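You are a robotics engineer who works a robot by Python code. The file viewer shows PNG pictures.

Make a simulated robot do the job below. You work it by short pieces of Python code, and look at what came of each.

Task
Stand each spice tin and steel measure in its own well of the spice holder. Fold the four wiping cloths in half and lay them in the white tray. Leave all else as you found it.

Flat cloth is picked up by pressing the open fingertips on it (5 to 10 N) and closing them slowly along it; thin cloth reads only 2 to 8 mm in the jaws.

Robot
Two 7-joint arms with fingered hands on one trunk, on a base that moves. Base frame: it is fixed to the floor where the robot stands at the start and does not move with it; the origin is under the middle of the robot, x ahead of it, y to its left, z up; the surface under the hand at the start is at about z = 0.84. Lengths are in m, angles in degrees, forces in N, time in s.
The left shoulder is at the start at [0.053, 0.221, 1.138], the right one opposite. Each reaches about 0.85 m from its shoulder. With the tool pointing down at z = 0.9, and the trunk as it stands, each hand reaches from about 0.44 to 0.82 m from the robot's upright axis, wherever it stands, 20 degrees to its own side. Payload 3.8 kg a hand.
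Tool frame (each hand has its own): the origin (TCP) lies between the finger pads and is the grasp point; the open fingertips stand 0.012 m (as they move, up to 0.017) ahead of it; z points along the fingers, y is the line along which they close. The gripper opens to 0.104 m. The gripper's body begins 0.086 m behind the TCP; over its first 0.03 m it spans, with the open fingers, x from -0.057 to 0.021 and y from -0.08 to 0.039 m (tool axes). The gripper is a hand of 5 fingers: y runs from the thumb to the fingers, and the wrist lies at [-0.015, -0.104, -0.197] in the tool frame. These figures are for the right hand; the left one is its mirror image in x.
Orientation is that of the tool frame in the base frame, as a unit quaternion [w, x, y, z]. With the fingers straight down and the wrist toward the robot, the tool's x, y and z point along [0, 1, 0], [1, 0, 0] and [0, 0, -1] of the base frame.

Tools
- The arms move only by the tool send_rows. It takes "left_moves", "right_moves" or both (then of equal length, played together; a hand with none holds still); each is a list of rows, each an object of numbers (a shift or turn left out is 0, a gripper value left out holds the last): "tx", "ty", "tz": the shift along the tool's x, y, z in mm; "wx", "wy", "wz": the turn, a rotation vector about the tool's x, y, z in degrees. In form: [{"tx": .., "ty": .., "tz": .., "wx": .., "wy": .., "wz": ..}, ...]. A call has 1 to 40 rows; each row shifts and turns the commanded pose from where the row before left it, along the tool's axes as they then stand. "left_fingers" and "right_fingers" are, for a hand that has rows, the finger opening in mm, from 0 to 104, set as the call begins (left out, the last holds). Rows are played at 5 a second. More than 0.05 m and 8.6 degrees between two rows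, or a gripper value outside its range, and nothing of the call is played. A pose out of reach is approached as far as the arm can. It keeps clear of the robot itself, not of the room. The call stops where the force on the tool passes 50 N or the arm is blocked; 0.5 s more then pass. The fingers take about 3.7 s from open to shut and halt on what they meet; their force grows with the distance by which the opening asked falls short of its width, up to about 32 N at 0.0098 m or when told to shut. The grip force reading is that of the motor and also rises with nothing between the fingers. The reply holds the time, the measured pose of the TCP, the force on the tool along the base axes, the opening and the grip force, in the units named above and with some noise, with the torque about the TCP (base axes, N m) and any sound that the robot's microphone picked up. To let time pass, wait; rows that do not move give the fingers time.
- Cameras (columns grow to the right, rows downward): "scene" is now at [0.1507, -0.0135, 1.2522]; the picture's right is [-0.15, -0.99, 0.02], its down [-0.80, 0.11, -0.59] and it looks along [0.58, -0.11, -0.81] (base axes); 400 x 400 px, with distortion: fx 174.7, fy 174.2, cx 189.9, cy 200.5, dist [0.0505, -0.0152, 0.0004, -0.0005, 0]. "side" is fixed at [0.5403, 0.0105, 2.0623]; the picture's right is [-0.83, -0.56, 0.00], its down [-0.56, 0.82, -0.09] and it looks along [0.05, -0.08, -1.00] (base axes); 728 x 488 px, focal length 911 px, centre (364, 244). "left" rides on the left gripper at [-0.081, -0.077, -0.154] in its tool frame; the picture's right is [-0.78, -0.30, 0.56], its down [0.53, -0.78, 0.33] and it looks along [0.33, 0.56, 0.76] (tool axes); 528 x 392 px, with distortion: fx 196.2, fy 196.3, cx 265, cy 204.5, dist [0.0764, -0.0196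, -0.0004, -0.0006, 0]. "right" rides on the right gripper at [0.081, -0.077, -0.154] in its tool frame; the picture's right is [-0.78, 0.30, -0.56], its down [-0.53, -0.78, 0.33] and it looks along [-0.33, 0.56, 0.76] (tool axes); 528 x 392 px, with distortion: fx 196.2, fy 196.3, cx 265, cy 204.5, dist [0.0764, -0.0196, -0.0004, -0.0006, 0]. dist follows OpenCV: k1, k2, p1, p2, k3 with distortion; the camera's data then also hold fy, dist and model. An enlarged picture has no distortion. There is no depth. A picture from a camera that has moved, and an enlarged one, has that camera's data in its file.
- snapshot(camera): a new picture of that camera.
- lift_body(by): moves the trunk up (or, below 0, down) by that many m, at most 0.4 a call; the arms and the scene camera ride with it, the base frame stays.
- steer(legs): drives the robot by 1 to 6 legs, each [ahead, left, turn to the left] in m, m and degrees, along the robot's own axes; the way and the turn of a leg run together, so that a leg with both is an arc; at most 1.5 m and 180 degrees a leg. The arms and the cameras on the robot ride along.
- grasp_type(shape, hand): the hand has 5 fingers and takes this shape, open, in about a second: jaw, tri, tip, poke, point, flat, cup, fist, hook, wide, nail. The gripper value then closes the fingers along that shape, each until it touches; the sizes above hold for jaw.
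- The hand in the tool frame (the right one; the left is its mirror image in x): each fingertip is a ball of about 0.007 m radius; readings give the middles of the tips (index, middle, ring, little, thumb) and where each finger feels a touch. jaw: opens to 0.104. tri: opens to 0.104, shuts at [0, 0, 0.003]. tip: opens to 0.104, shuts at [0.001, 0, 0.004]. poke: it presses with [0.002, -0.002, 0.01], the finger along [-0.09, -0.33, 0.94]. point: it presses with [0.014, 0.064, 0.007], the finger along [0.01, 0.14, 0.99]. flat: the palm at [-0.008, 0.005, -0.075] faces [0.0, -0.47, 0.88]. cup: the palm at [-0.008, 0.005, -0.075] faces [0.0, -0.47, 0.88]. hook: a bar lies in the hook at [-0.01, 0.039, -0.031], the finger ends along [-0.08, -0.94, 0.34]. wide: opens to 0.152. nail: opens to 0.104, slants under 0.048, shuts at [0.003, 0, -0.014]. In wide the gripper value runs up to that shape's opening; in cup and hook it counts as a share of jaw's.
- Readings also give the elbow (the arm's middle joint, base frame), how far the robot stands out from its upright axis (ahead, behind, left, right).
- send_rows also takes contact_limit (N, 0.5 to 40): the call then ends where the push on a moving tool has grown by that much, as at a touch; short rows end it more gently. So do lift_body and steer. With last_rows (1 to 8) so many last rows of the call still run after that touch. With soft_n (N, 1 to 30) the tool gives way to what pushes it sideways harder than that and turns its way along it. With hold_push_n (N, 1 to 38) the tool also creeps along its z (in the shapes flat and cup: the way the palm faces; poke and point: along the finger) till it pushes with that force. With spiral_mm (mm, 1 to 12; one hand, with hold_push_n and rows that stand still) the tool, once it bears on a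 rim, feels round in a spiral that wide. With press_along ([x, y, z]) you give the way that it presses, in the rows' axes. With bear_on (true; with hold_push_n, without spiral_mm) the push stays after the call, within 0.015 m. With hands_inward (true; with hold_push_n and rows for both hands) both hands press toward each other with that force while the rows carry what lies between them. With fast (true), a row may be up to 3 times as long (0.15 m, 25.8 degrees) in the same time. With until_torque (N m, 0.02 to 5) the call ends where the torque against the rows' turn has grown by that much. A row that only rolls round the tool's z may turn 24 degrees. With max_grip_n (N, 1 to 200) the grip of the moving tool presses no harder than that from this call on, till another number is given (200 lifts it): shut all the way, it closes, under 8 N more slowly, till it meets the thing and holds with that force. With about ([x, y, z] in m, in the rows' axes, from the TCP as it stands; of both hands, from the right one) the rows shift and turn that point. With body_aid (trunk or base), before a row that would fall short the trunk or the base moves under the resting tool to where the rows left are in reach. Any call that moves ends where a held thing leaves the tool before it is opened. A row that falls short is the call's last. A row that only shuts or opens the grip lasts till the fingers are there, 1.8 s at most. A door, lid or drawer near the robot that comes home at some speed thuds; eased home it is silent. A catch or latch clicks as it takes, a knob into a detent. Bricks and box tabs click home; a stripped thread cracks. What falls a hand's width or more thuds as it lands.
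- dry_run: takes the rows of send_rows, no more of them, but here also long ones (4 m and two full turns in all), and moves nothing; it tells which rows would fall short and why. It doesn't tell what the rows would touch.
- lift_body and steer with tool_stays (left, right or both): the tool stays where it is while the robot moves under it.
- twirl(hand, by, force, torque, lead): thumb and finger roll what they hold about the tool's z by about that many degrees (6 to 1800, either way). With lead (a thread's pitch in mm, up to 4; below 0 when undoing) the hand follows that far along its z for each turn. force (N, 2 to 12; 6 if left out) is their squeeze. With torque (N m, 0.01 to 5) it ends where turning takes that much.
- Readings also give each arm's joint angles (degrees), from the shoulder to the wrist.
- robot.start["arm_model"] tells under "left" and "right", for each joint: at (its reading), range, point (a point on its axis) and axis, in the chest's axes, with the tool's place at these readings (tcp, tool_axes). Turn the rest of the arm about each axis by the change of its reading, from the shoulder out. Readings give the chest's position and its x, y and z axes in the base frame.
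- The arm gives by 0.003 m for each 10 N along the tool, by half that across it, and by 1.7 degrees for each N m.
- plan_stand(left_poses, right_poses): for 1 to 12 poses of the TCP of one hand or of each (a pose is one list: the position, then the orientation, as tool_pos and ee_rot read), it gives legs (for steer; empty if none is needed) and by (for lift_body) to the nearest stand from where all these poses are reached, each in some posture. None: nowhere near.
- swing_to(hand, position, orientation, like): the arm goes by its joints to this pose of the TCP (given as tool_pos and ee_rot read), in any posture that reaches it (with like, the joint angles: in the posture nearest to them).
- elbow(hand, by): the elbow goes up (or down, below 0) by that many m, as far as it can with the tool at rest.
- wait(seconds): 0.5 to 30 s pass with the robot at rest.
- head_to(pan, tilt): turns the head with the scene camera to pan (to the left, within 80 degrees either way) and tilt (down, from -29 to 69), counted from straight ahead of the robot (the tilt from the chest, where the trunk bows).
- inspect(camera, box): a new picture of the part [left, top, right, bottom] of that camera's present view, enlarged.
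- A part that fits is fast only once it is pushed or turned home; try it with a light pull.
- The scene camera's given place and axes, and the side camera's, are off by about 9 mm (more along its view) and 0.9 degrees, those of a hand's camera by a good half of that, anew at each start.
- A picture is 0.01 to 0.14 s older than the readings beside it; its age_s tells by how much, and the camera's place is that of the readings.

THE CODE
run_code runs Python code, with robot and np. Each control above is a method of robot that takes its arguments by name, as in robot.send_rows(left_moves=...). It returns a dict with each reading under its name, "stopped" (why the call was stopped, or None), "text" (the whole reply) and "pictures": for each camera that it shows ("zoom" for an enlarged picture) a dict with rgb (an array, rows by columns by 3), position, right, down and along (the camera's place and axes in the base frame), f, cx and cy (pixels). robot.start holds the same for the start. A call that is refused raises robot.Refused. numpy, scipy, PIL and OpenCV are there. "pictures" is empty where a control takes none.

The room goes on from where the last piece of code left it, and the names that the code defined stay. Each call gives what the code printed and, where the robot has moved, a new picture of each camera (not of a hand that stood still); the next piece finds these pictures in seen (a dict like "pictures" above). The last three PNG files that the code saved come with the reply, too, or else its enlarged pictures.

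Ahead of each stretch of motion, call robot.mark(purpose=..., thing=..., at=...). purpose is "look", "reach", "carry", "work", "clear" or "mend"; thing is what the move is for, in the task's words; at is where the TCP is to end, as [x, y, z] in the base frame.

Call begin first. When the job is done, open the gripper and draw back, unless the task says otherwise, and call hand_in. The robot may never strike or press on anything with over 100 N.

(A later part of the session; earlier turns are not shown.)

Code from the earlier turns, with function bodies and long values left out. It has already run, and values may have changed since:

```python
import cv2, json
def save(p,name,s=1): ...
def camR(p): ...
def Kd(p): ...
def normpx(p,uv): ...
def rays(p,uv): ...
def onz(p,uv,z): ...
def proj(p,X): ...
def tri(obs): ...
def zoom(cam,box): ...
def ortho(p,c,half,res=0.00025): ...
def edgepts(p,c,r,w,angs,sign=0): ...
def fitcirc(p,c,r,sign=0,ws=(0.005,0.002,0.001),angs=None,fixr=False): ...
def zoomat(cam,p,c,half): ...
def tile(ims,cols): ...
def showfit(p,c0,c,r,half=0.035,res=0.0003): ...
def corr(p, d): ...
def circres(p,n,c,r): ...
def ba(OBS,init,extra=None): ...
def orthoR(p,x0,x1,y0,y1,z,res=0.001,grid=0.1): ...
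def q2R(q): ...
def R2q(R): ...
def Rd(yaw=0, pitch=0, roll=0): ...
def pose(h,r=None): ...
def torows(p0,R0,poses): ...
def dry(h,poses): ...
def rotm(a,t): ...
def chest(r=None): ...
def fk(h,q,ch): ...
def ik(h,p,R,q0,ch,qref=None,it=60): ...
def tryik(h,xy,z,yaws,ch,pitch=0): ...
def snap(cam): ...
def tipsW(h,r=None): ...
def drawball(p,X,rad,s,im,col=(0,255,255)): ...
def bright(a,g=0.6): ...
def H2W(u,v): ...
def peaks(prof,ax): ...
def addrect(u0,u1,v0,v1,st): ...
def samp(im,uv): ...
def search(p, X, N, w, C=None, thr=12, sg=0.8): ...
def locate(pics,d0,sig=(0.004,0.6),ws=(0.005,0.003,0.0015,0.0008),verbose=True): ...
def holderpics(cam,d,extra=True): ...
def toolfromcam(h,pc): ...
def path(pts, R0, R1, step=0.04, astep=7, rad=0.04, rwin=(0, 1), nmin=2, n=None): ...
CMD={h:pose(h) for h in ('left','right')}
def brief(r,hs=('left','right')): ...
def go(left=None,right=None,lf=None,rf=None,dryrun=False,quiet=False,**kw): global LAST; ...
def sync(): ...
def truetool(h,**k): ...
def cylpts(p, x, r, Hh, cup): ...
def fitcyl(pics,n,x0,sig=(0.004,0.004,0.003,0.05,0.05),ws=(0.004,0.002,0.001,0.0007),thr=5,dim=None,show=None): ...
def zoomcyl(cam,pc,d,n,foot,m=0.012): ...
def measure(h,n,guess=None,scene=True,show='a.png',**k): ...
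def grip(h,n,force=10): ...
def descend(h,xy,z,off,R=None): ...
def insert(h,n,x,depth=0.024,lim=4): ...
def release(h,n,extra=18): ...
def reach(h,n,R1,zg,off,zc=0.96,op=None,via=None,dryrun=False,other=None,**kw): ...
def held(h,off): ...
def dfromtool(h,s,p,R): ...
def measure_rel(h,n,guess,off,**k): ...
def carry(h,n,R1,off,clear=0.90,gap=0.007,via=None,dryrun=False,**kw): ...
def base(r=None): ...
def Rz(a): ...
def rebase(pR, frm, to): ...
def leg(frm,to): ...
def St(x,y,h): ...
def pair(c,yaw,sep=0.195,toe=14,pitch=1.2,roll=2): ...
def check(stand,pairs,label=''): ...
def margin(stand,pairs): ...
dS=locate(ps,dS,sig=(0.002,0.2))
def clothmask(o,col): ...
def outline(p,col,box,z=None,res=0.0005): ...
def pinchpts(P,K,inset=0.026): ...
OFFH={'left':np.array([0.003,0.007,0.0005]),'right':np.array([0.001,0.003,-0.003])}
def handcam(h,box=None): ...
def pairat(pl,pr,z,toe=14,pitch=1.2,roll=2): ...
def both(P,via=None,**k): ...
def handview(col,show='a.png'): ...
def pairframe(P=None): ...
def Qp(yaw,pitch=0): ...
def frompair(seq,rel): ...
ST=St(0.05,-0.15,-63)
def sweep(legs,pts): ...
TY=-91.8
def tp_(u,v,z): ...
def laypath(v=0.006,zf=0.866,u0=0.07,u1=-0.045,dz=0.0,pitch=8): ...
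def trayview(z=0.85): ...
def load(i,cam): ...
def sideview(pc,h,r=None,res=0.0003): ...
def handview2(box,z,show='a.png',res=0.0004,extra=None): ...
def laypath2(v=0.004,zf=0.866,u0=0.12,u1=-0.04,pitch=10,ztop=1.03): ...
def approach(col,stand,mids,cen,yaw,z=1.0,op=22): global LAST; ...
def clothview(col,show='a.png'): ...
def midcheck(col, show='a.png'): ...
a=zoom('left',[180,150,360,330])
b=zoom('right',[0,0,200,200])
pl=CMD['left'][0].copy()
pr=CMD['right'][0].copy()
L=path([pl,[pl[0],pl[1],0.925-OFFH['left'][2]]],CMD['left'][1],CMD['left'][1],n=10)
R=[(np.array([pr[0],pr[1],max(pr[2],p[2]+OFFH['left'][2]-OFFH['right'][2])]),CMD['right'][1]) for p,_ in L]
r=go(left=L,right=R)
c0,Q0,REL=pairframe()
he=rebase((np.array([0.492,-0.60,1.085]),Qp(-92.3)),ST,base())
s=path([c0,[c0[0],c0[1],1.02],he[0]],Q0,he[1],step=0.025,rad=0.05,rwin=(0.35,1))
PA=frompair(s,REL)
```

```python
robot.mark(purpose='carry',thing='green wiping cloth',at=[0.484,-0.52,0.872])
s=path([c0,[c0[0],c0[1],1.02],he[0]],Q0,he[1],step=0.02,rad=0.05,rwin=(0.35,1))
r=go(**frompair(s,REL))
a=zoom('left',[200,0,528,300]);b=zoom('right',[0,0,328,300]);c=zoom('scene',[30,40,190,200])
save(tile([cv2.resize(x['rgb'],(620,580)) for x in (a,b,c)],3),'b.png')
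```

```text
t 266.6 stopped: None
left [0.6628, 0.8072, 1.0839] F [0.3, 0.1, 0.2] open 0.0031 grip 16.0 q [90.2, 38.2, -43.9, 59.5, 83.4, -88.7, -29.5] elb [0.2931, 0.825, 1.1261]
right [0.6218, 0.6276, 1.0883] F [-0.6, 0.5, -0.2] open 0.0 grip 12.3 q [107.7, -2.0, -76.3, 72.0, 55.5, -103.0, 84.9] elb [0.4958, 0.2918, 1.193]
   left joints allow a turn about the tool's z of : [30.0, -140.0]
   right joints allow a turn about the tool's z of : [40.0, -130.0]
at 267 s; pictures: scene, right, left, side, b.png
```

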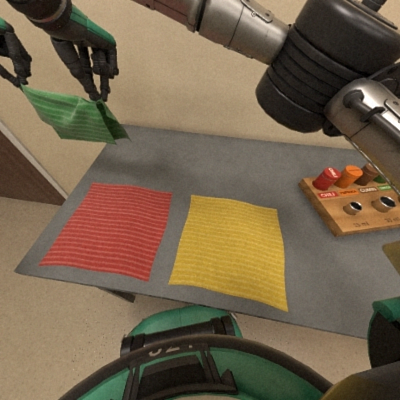

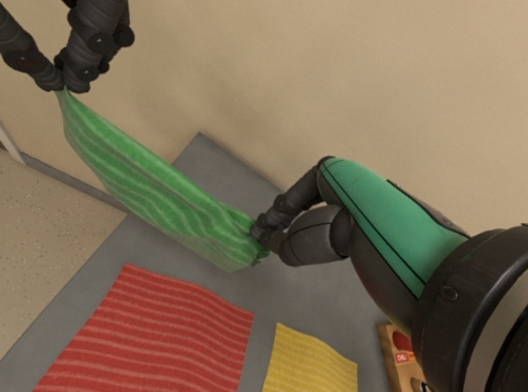

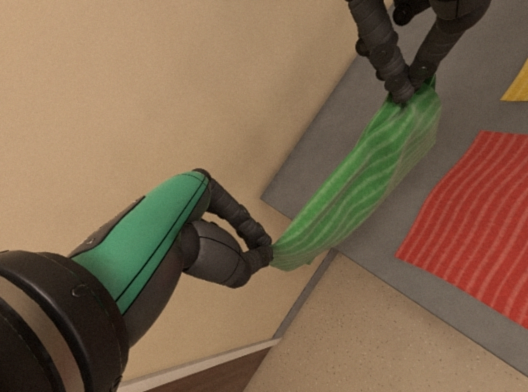

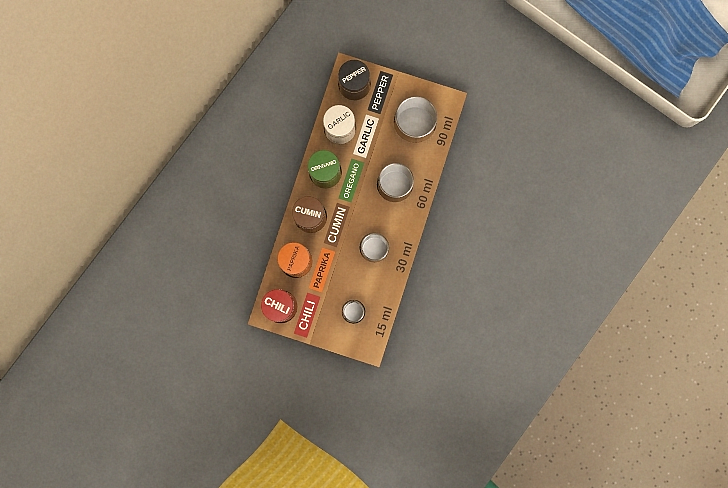

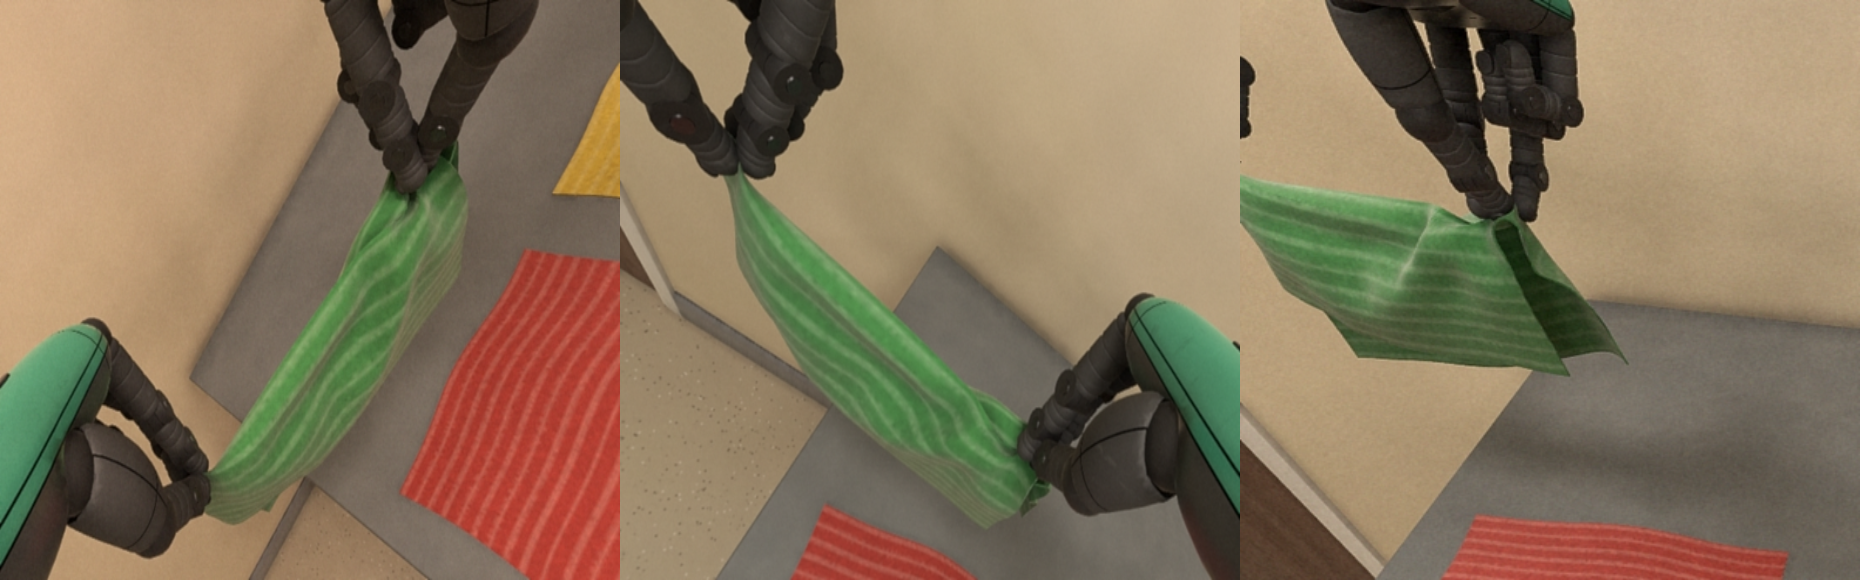

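```python
mid=St(0.05,0.06,-22);legs=[leg(base(),mid),leg(mid,ST)]
assert sweep(legs,[CMD['left'][0],CMD['right'][0]])[:,3].max()<0.80
LAST=robot.steer(legs=legs);sync();brief(LAST);print(LAST['robot x, y, heading'])
c0,Q0,REL=pairframe();print(c0,Q0.as_euler('zyx',degrees=True),{h:REL[h][0] for h in REL})
c=zoom('scene',[0,0,200,240]);save(c,'b.png',1.5)
```

```text
t 271.9 stopped: None
left [0.5962, -0.5964, 1.084] F [0.0, -0.4, 0.4] open 0.0034 grip 16.4 q [90.3, 38.2, -43.9, 59.4, 83.4, -88.8, -29.5] elb [0.5371, -0.2319, 1.1259]
right [0.4116, -0.5927, 1.0884] F [0.6, 1.2, -0.5] open 0.0 grip 11.7 q [108.4, -1.6, -77.2, 72.3, 56.7, -102.3, 85.5] elb [0.0549, -0.539, 1.1959]
[0.0577, -0.1507, -61.9]
[ 0.5059 -0.5896  1.085 ] [-89.9079   0.      -0.    ] {'left': array([-0.    ,  0.0933, -0.0005]), 'right': array([ 0.    , -0.0933,  0.0005])}
at 272 s; pictures: scene, right, left, side, b.png
```

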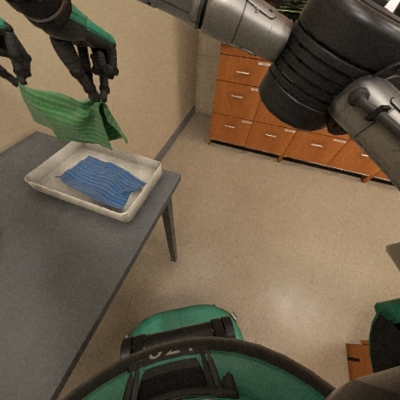

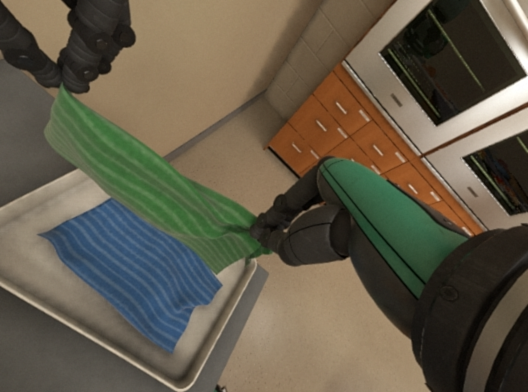

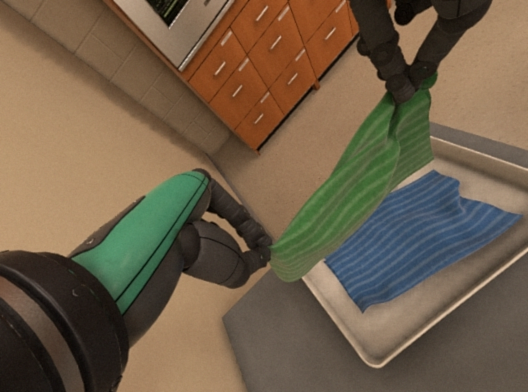

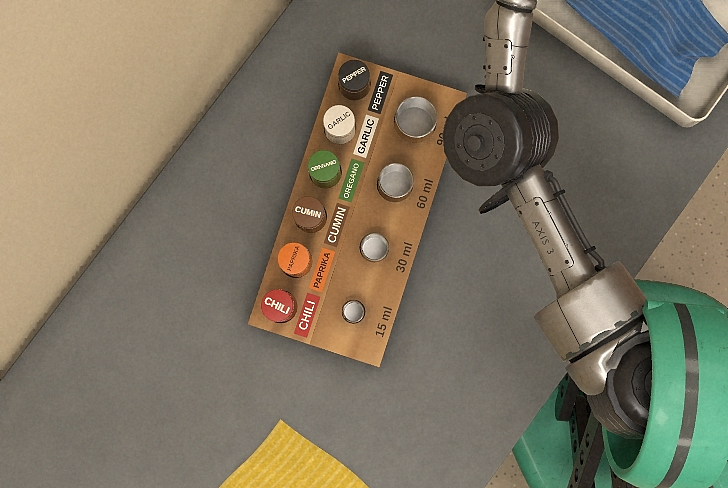

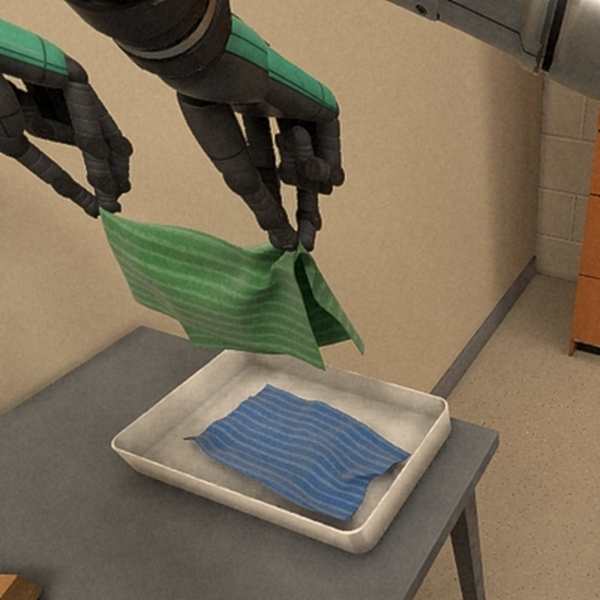

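```python
for h in REL: REL[h]=(REL[h][0]*[1,1,0],REL[h][1])
pa=laypath2(v=0.006,zf=0.873,u0=0.12,u1=-0.035,pitch=10,ztop=1.03)
rr=go(**pa,dryrun=True)
if 'every row' in rr['text']:
    robot.mark(purpose='carry',thing='green wiping cloth',at=[float(x) for x in tp_(-0.035,0.006,0.873)])
    go(**pa); trayview()
```

```text
31 rows; ['every row is in reach']
t 280.8 stopped: None
left [0.5813, -0.5354, 0.8723] F [-0.1, -0.3, 0.3] open 0.0034 grip 16.1 q [47.0, 57.5, -34.6, 88.0, 92.1, -57.1, -39.6] elb [0.546, -0.0949, 1.02]
right [0.396, -0.5254, 0.8762] F [-0.3, 0.2, -0.4] open 0.0 grip 12.4 q [86.8, -3.5, -94.2, 88.3, 33.5, -103.3, 108.5] elb [0.0632, -0.5332, 1.0779]
   left joints allow a turn about the tool's z of : [130.0, -200.0]
   right joints allow a turn about the tool's z of : [50.0, -190.0]
at 281 s; pictures: scene, right, left, side, a.png, b.png
```

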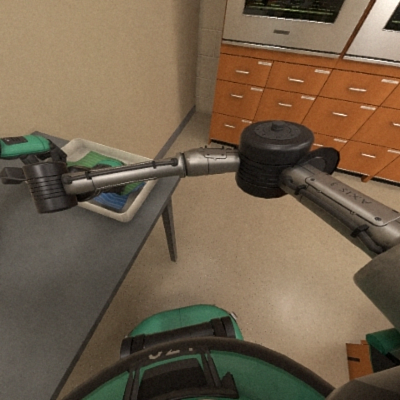

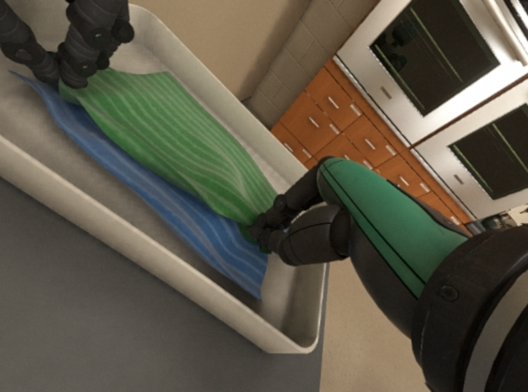

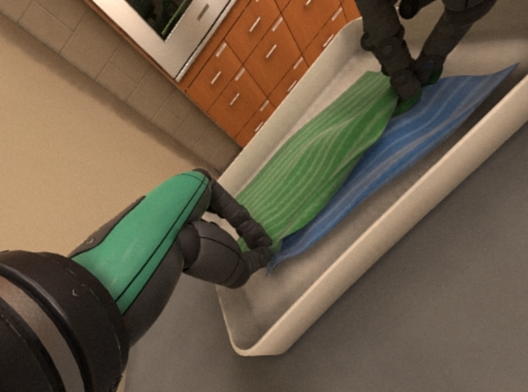

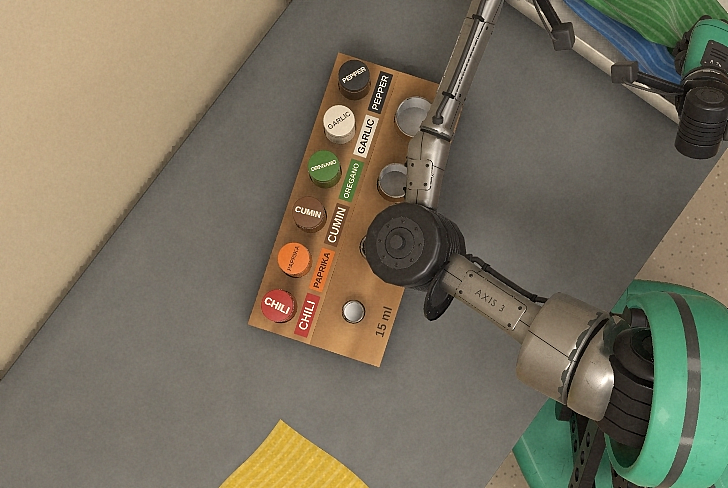

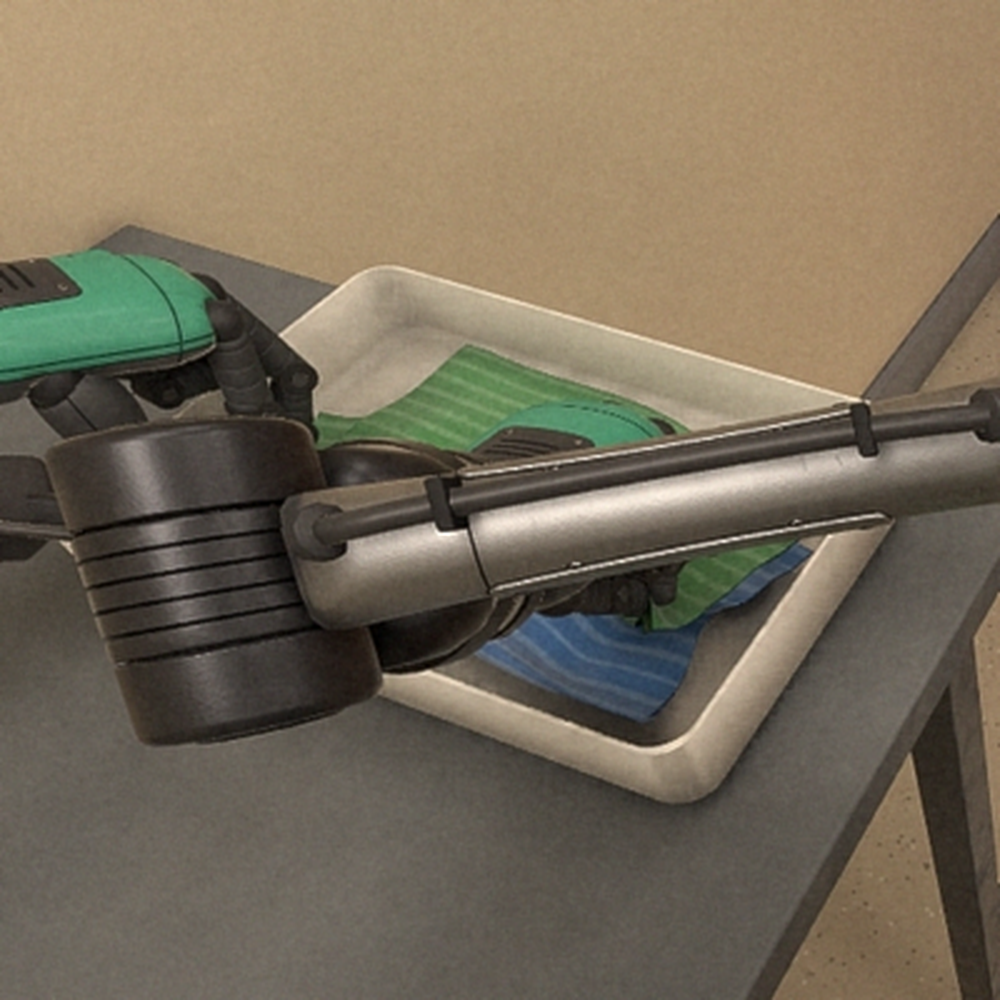

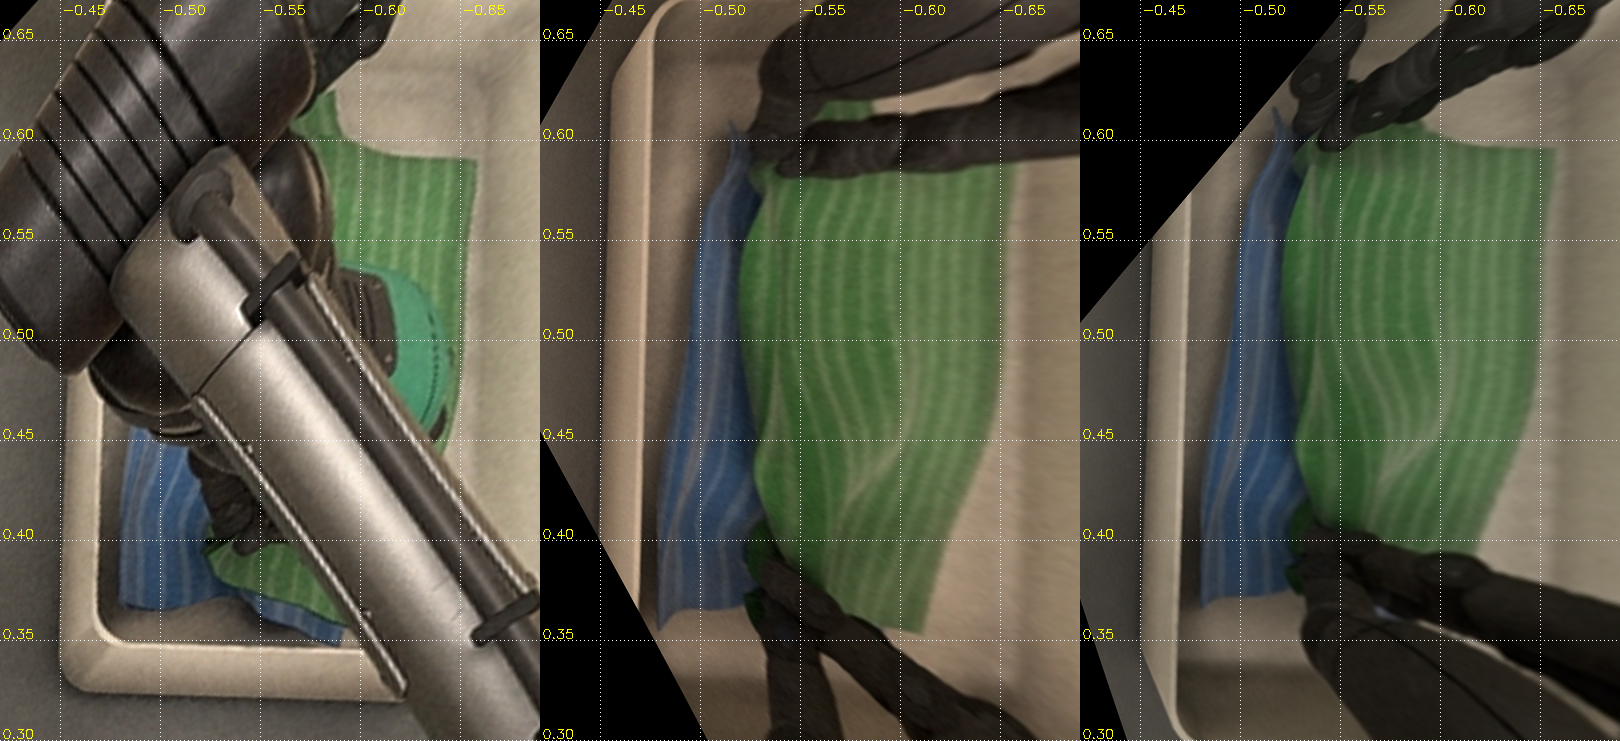

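```python
c0,Q0,REL=pairframe()
robot.mark(purpose='clear',thing='green wiping cloth',at=[float(c0[0]),float(c0[1])-0.01,1.04])
go(left=[CMD['left']]*3,right=[CMD['right']]*3,lf=14,rf=14)
print(LAST['left_fingertips'],LAST['right_fingertips'])
s1=path([c0,c0+[0,.022,.010],c0+[0,.04,.04],c0+[0,.04,.08]],Q0,Qp(TY,5),step=0.008,rad=0.02); s2=path([s1[-1][0],c0+[0,-.01,.17]],Qp(TY,5),Qp(TY+8),step=0.03); go(**frompair(s1+s2,REL)); trayview()
```

```text
t 282.3 stopped: None
left [0.5811, -0.5356, 0.8722] F [-0.2, -0.1, 0.3] open 0.015 grip 0.1 q [47.0, 57.5, -34.6, 87.9, 92.2, -57.2, -39.6] elb [0.546, -0.0949, 1.02]
right [0.396, -0.5253, 0.8762] F [-0.3, 0.4, -0.3] open 0.0143 grip 0.0 q [86.9, -3.5, -94.2, 88.3, 33.5, -103.3, 108.5] elb [0.0632, -0.5332, 1.0779]
   left_mean force : [-0.28, -0.21, 0.27]
   right_mean force : [-0.31, 0.32, -0.34]
   left joints allow a turn about the tool's z of : [130.0, -200.0]
   right joints allow a turn about the tool's z of : [50.0, -190.0]
[[-0.0093, 0.0143, 0.0033], [0.009, 0.0143, 0.0043], [0.0246, -0.0079, -0.0559], [0.036, -0.009, -0.0619], [-0.0004, -0.016, 0.0031]] [[0.0089, 0.0135, 0.0037], [-0.0093, 0.0147, 0.004], [-0.0251, -0.0074, -0.0563], [-0.0359, -0.008, -0.0618], [0.0002, -0.0153, 0.0024]]
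t 287.0 stopped: None
left [0.5799, -0.5325, 1.0425] F [-0.3, 0.2, 0.4] open 0.015 grip 0.0 q [64.6, 60.2, -32.3, 94.5, 88.1, -71.6, -17.7] elb [0.5631, -0.109, 1.0721]
right [0.3965, -0.549, 1.0461] F [-0.3, 0.9, 0.2] open 0.0143 grip 0.0 q [108.1, 2.1, -85.6, 91.7, 52.1, -101.6, 95.3] elb [0.04, -0.5512, 1.1909]
   left joints allow a turn about the tool's z of : [90.0, -200.0]
   right joints allow a turn about the tool's z of : [60.0, -170.0]
at 287 s; pictures: scene, right, left, side, a.png, b.png
```

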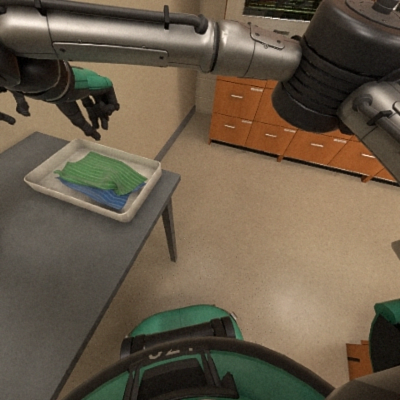

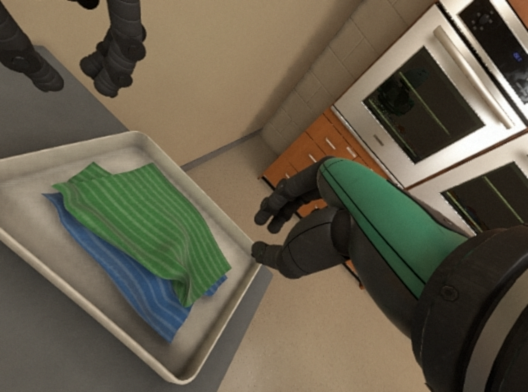

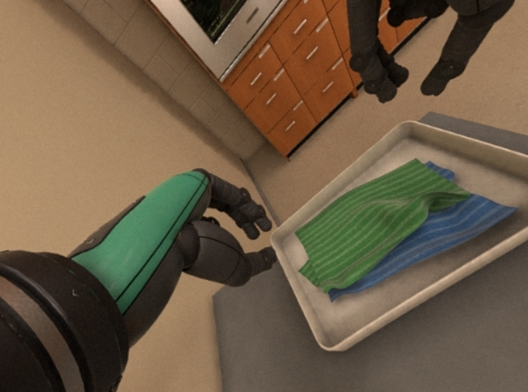

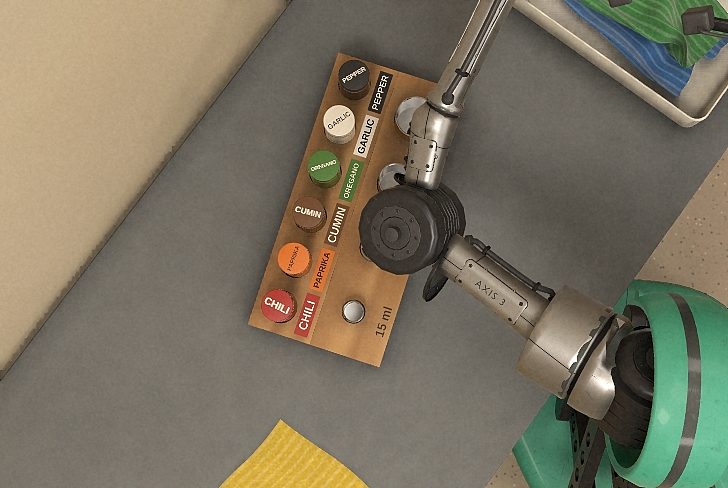

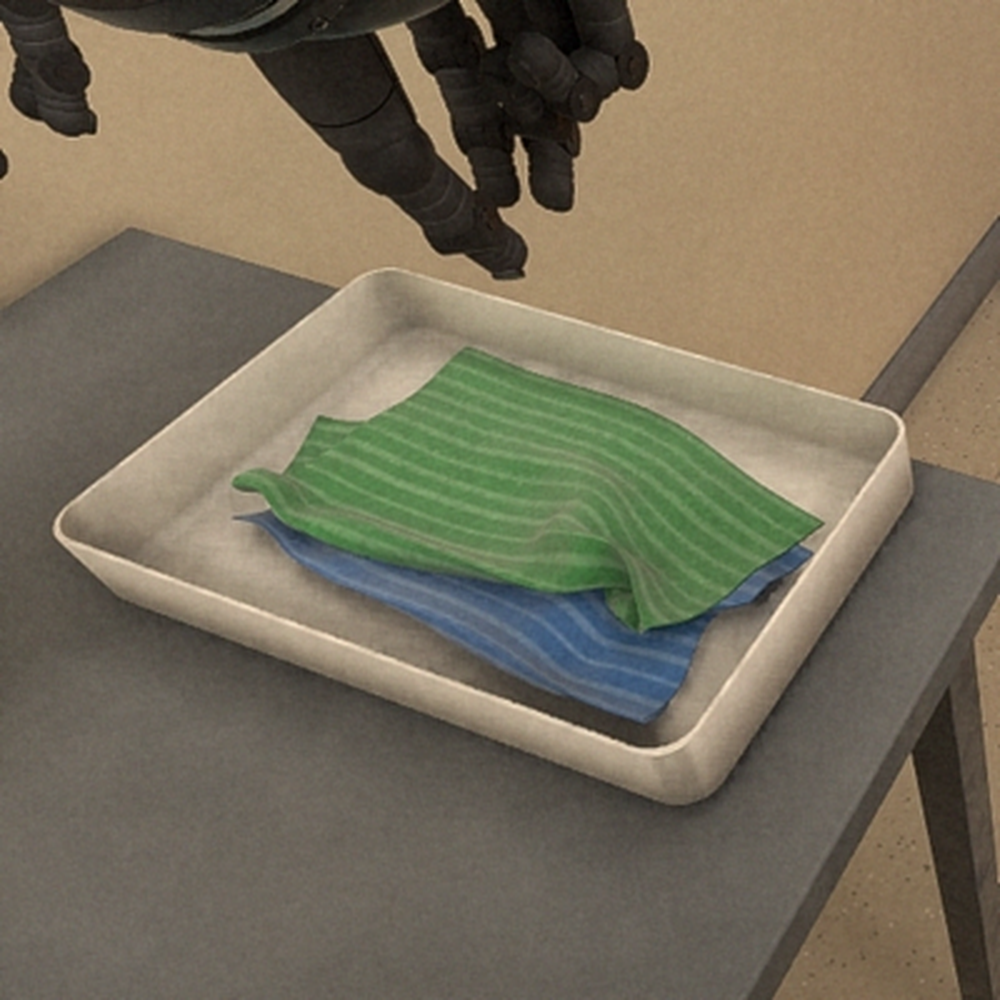

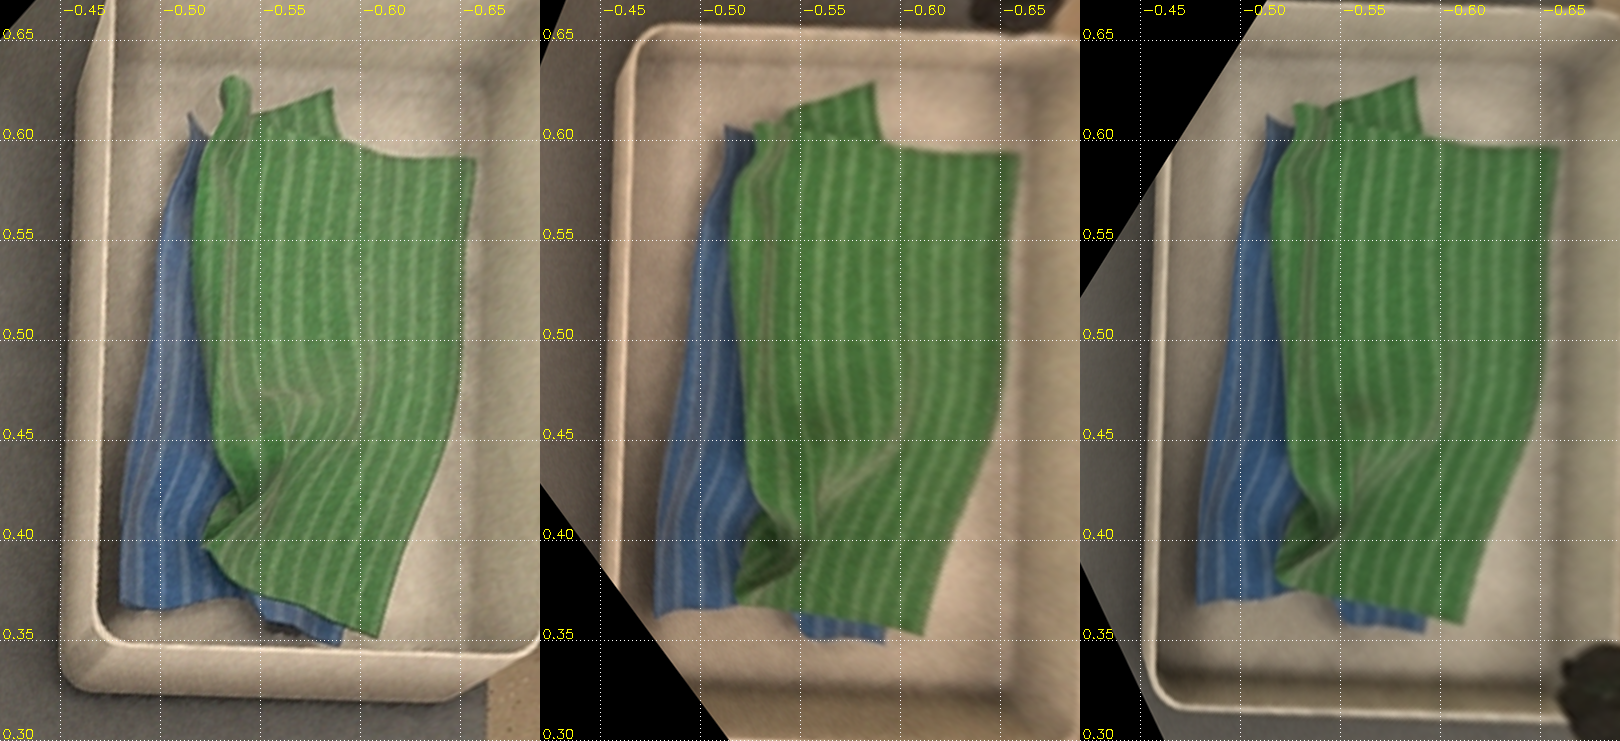

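```python
a=zoom('left',[285,140,485,310]);b=zoom('right',[40,145,240,325]);c=zoom('scene',[50,140,155,215]);d=zoom('side',[560,0,728,130])
save(a,'a.png',2);save(b,'b.png',2);save(c,'c.png',2.5)
for x in (a,b,c): print(x['rgb'].shape,x['position'])
```

```text
(393, 528, 3) [ 0.5215 -0.4123  1.1772]
(393, 528, 3) [ 0.4444 -0.4258  1.1841]
(400, 400, 3) [ 0.1166 -0.2928  1.2541]
at 287 s; pictures: a.png, b.png, c.png
```

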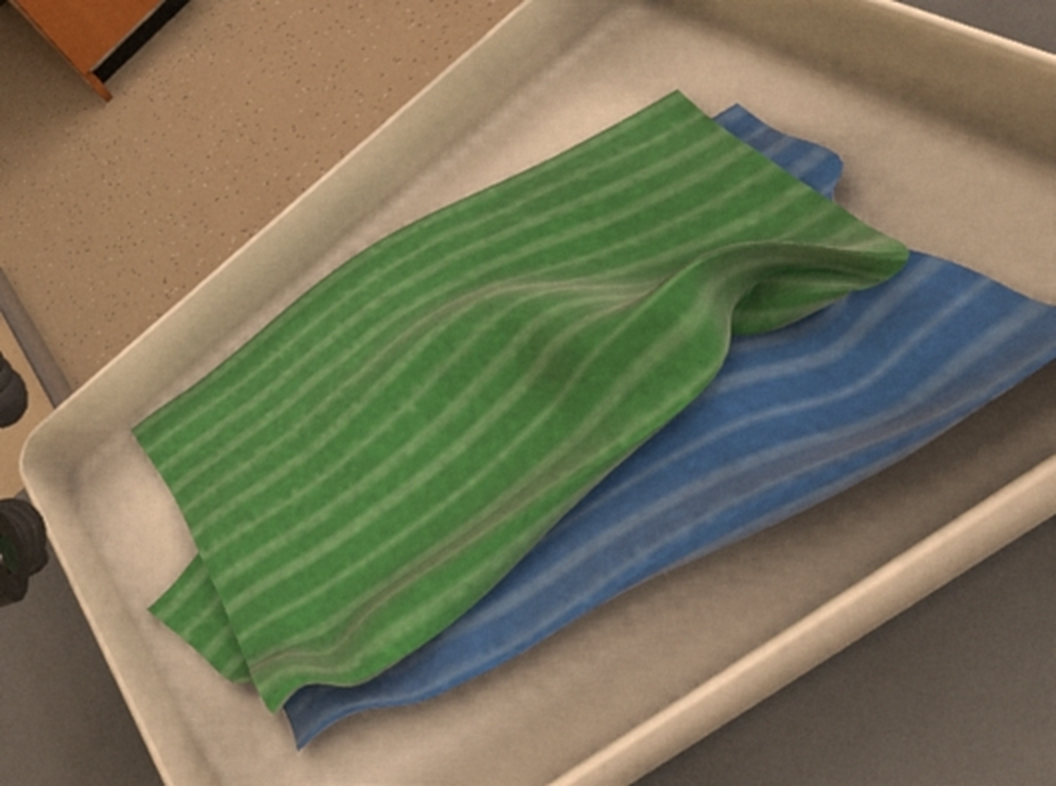

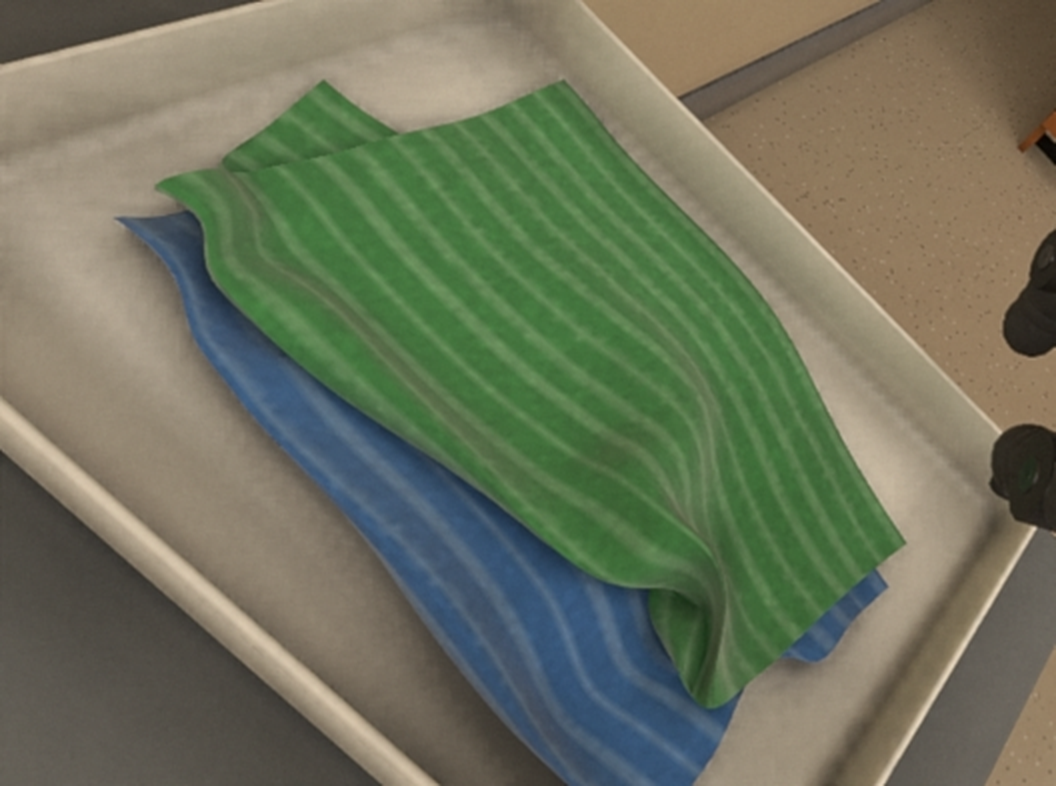

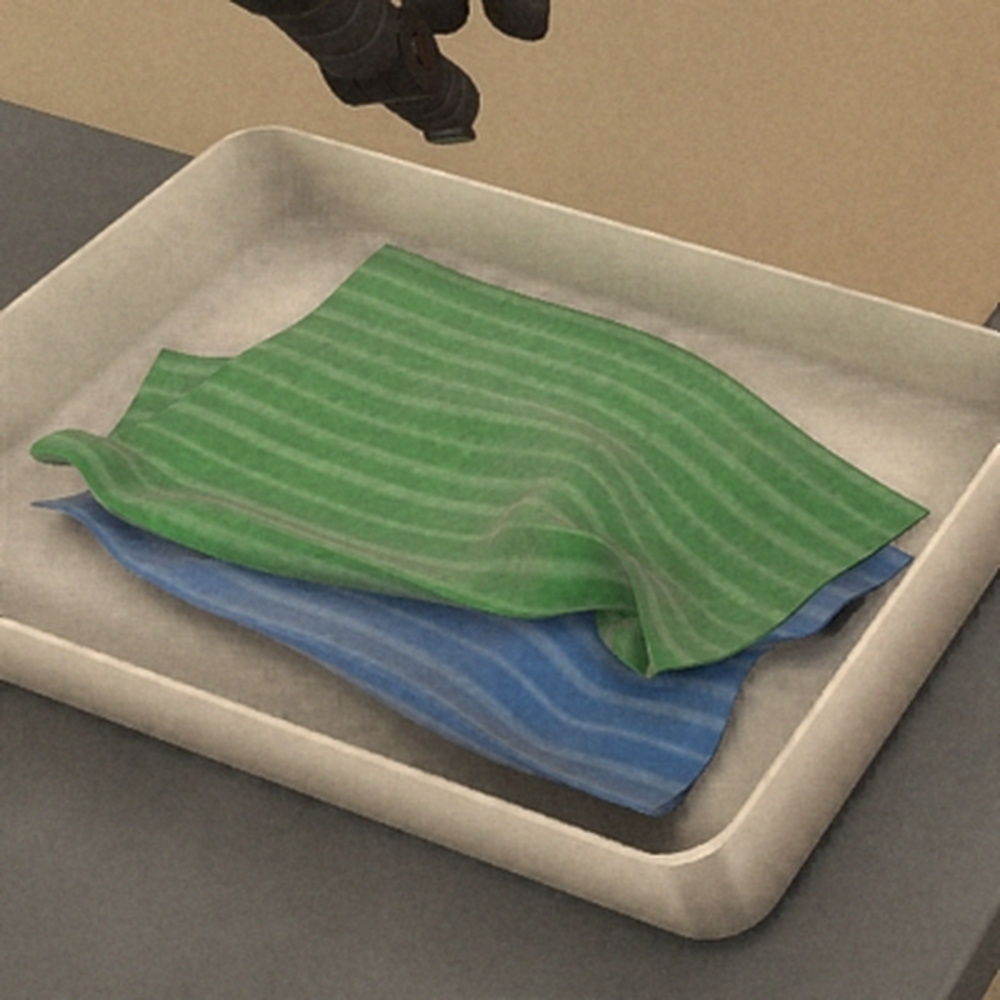

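```python
A=handcam('left',[285,140,485,310]);B=handcam('right',[40,145,240,325]);C=corr(zoom('scene',[50,140,155,215]),dS)
pts={'botcorner':((148,608),(324,80),(162,349)),'topL':((133,431),(565,80),(388,244)),'topR':((679,90),(906,543),(930,512)),'peakL':((274,712),(156,186),(33,452)),'peakR':((908,255),(705,707),(650,677)),'botfold':((236,682),(223,161),(108,438))}
for k,(a,b,c) in pts.items():
    try: print(k,tri([A,B,C],[np.array(a)/2,np.array(b)/2,np.array(c)/2.5]))
    except Exception as e: print(e)
```

```text
tri() takes 1 positional argument but 2 were given
tri() takes 1 positional argument but 2 were given
tri() takes 1 positional argument but 2 were given
tri() takes 1 positional argument but 2 were given
tri() takes 1 positional argument but 2 were given
tri() takes 1 positional argument but 2 were given
at 287 s; pictures: 784_zoom.png, 786_zoom.png, 787_zoom.png
```

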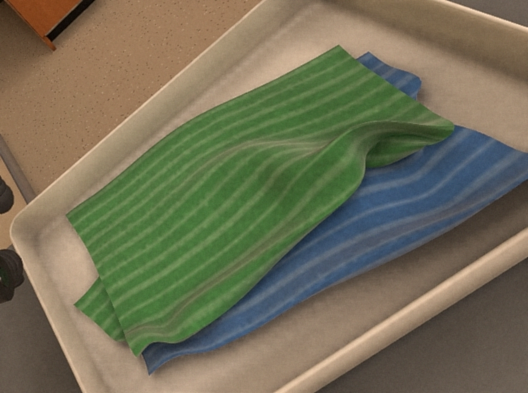

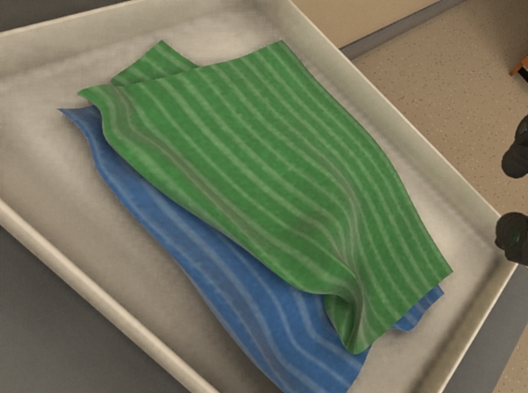

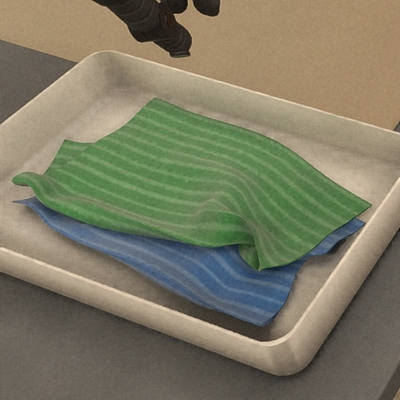

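```python
for k,(a,b,c) in pts.items():
    X,e=tri([(A,np.array(a)/2),(B,np.array(b)/2),(C,np.array(c)/2.5)]);print(k,np.round(X,4),np.round(e,4))
hl=handcam('left');hr=handcam('right')
save(tile([orthoR(p_,0.54,0.68,-0.69,-0.48,z_,0.0003,grid=0.01) for p_,z_ in ((A,0.847),(B,0.847),(hl,0.886),(hr,0.886))],2),'a.png')
```

```text
botcorner [ 0.6317 -0.589   0.8454] [0.0012 0.0018 0.0006]
topL [ 0.5954 -0.6618  0.8455] [0.0015 0.002  0.0006]
topR [ 0.3528 -0.6117  0.8466] [0.0021 0.0026 0.0008]
peakL [ 0.6034 -0.5187  0.8712] [0.0016 0.0019 0.0011]
peakR [ 0.3824 -0.5097  0.8721] [0.0025 0.0029 0.0013]
botfold [ 0.6158 -0.545   0.8472] [0.0023 0.002  0.002 ]
at 287 s; pictures: a.png
```

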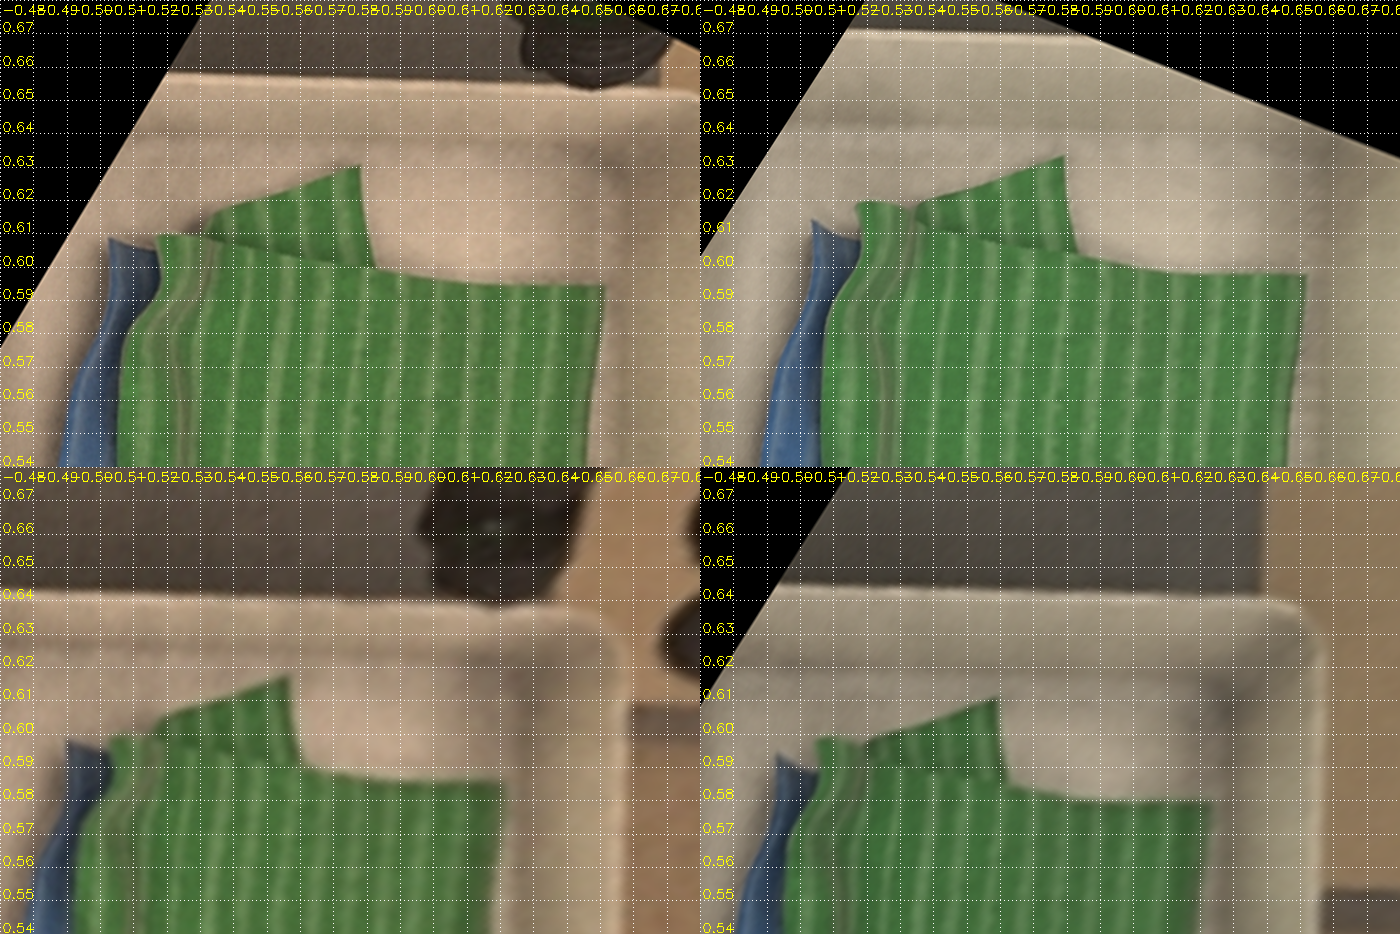

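```python
Rm=Rd(-92,2,6);pm=np.array([0.6145,-0.571,0.875])-OFFH['left']
L=path([CMD['left'][0],pm+[0,0,0.07],pm],CMD['left'][1],Rm,step=0.014,rad=0.04,rwin=(0,0.7))
rr=go(left=L+[(pm+[0,0,-0.02],Rm),(pm+[-0.004,-0.03,-0.02],Rm),(pm+[-0.006,-0.06,-0.02],Rm)],dryrun=True)
if 'every row' in rr['text']:
    robot.mark(purpose='mend',thing='green wiping cloth',at=[0.6145,-0.571,0.856])
    LAST=robot.grasp_type(shape='tip',hand='left');print(LAST['left_fingertips'],LAST['left_opening'])
    L=path([CMD['left'][0],pm+[0,0,0.07],pm],CMD['left'][1],Rm,n=22,rad=0.04,rwin=(0,0.7))
    r=go(left=L,lf=4);print(r['left_fingertips'])
    a=zoom('left',[180,150,360,330]);save(a,'b.png',1.5)
    hl=handcam('left');o=orthoR(hl,0.54,0.68,-0.69,-0.48,0.847,0.0002,grid=0.02)
    for t in (tipsW('left')+OFFH['left'])[[0,4]]: cv2.circle(o,(int((-0.48-t[1])/0.0002),int((0.68-t[0])/0.0002)),35,(255,0,255),1);print(t)
    save(o,'a.png')
```

```text
19 rows; ['every row is in reach']
[[-0.0003, 0.0555, 0.0025], [0.0086, -0.0034, -0.0452], [0.0246, -0.0079, -0.0559], [0.036, -0.009, -0.0619], [0.0, -0.0589, 0.0012]] 0.1
t 292.8 stopped: None
left [0.6113, -0.5795, 0.8745] F [0.3, 0.3, 0.0] open 0.0024 grip 0.0 q [59.9, 50.4, -45.5, 83.3, 65.6, -59.6, -11.0] elb [0.5451, -0.147, 1.0299]
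   left joints allow a turn about the tool's z of : [70.0, -150.0]
[[-0.0006, 0.009, 0.0046], [0.0085, -0.0039, -0.0473], [0.0246, -0.0079, -0.0559], [0.036, -0.009, -0.0619], [0.0007, -0.0106, 0.003]]
[ 0.6139 -0.5816  0.8707]
[ 0.6157 -0.5621  0.8717]
at 293 s; pictures: scene, left, side, b.png, a.png
```

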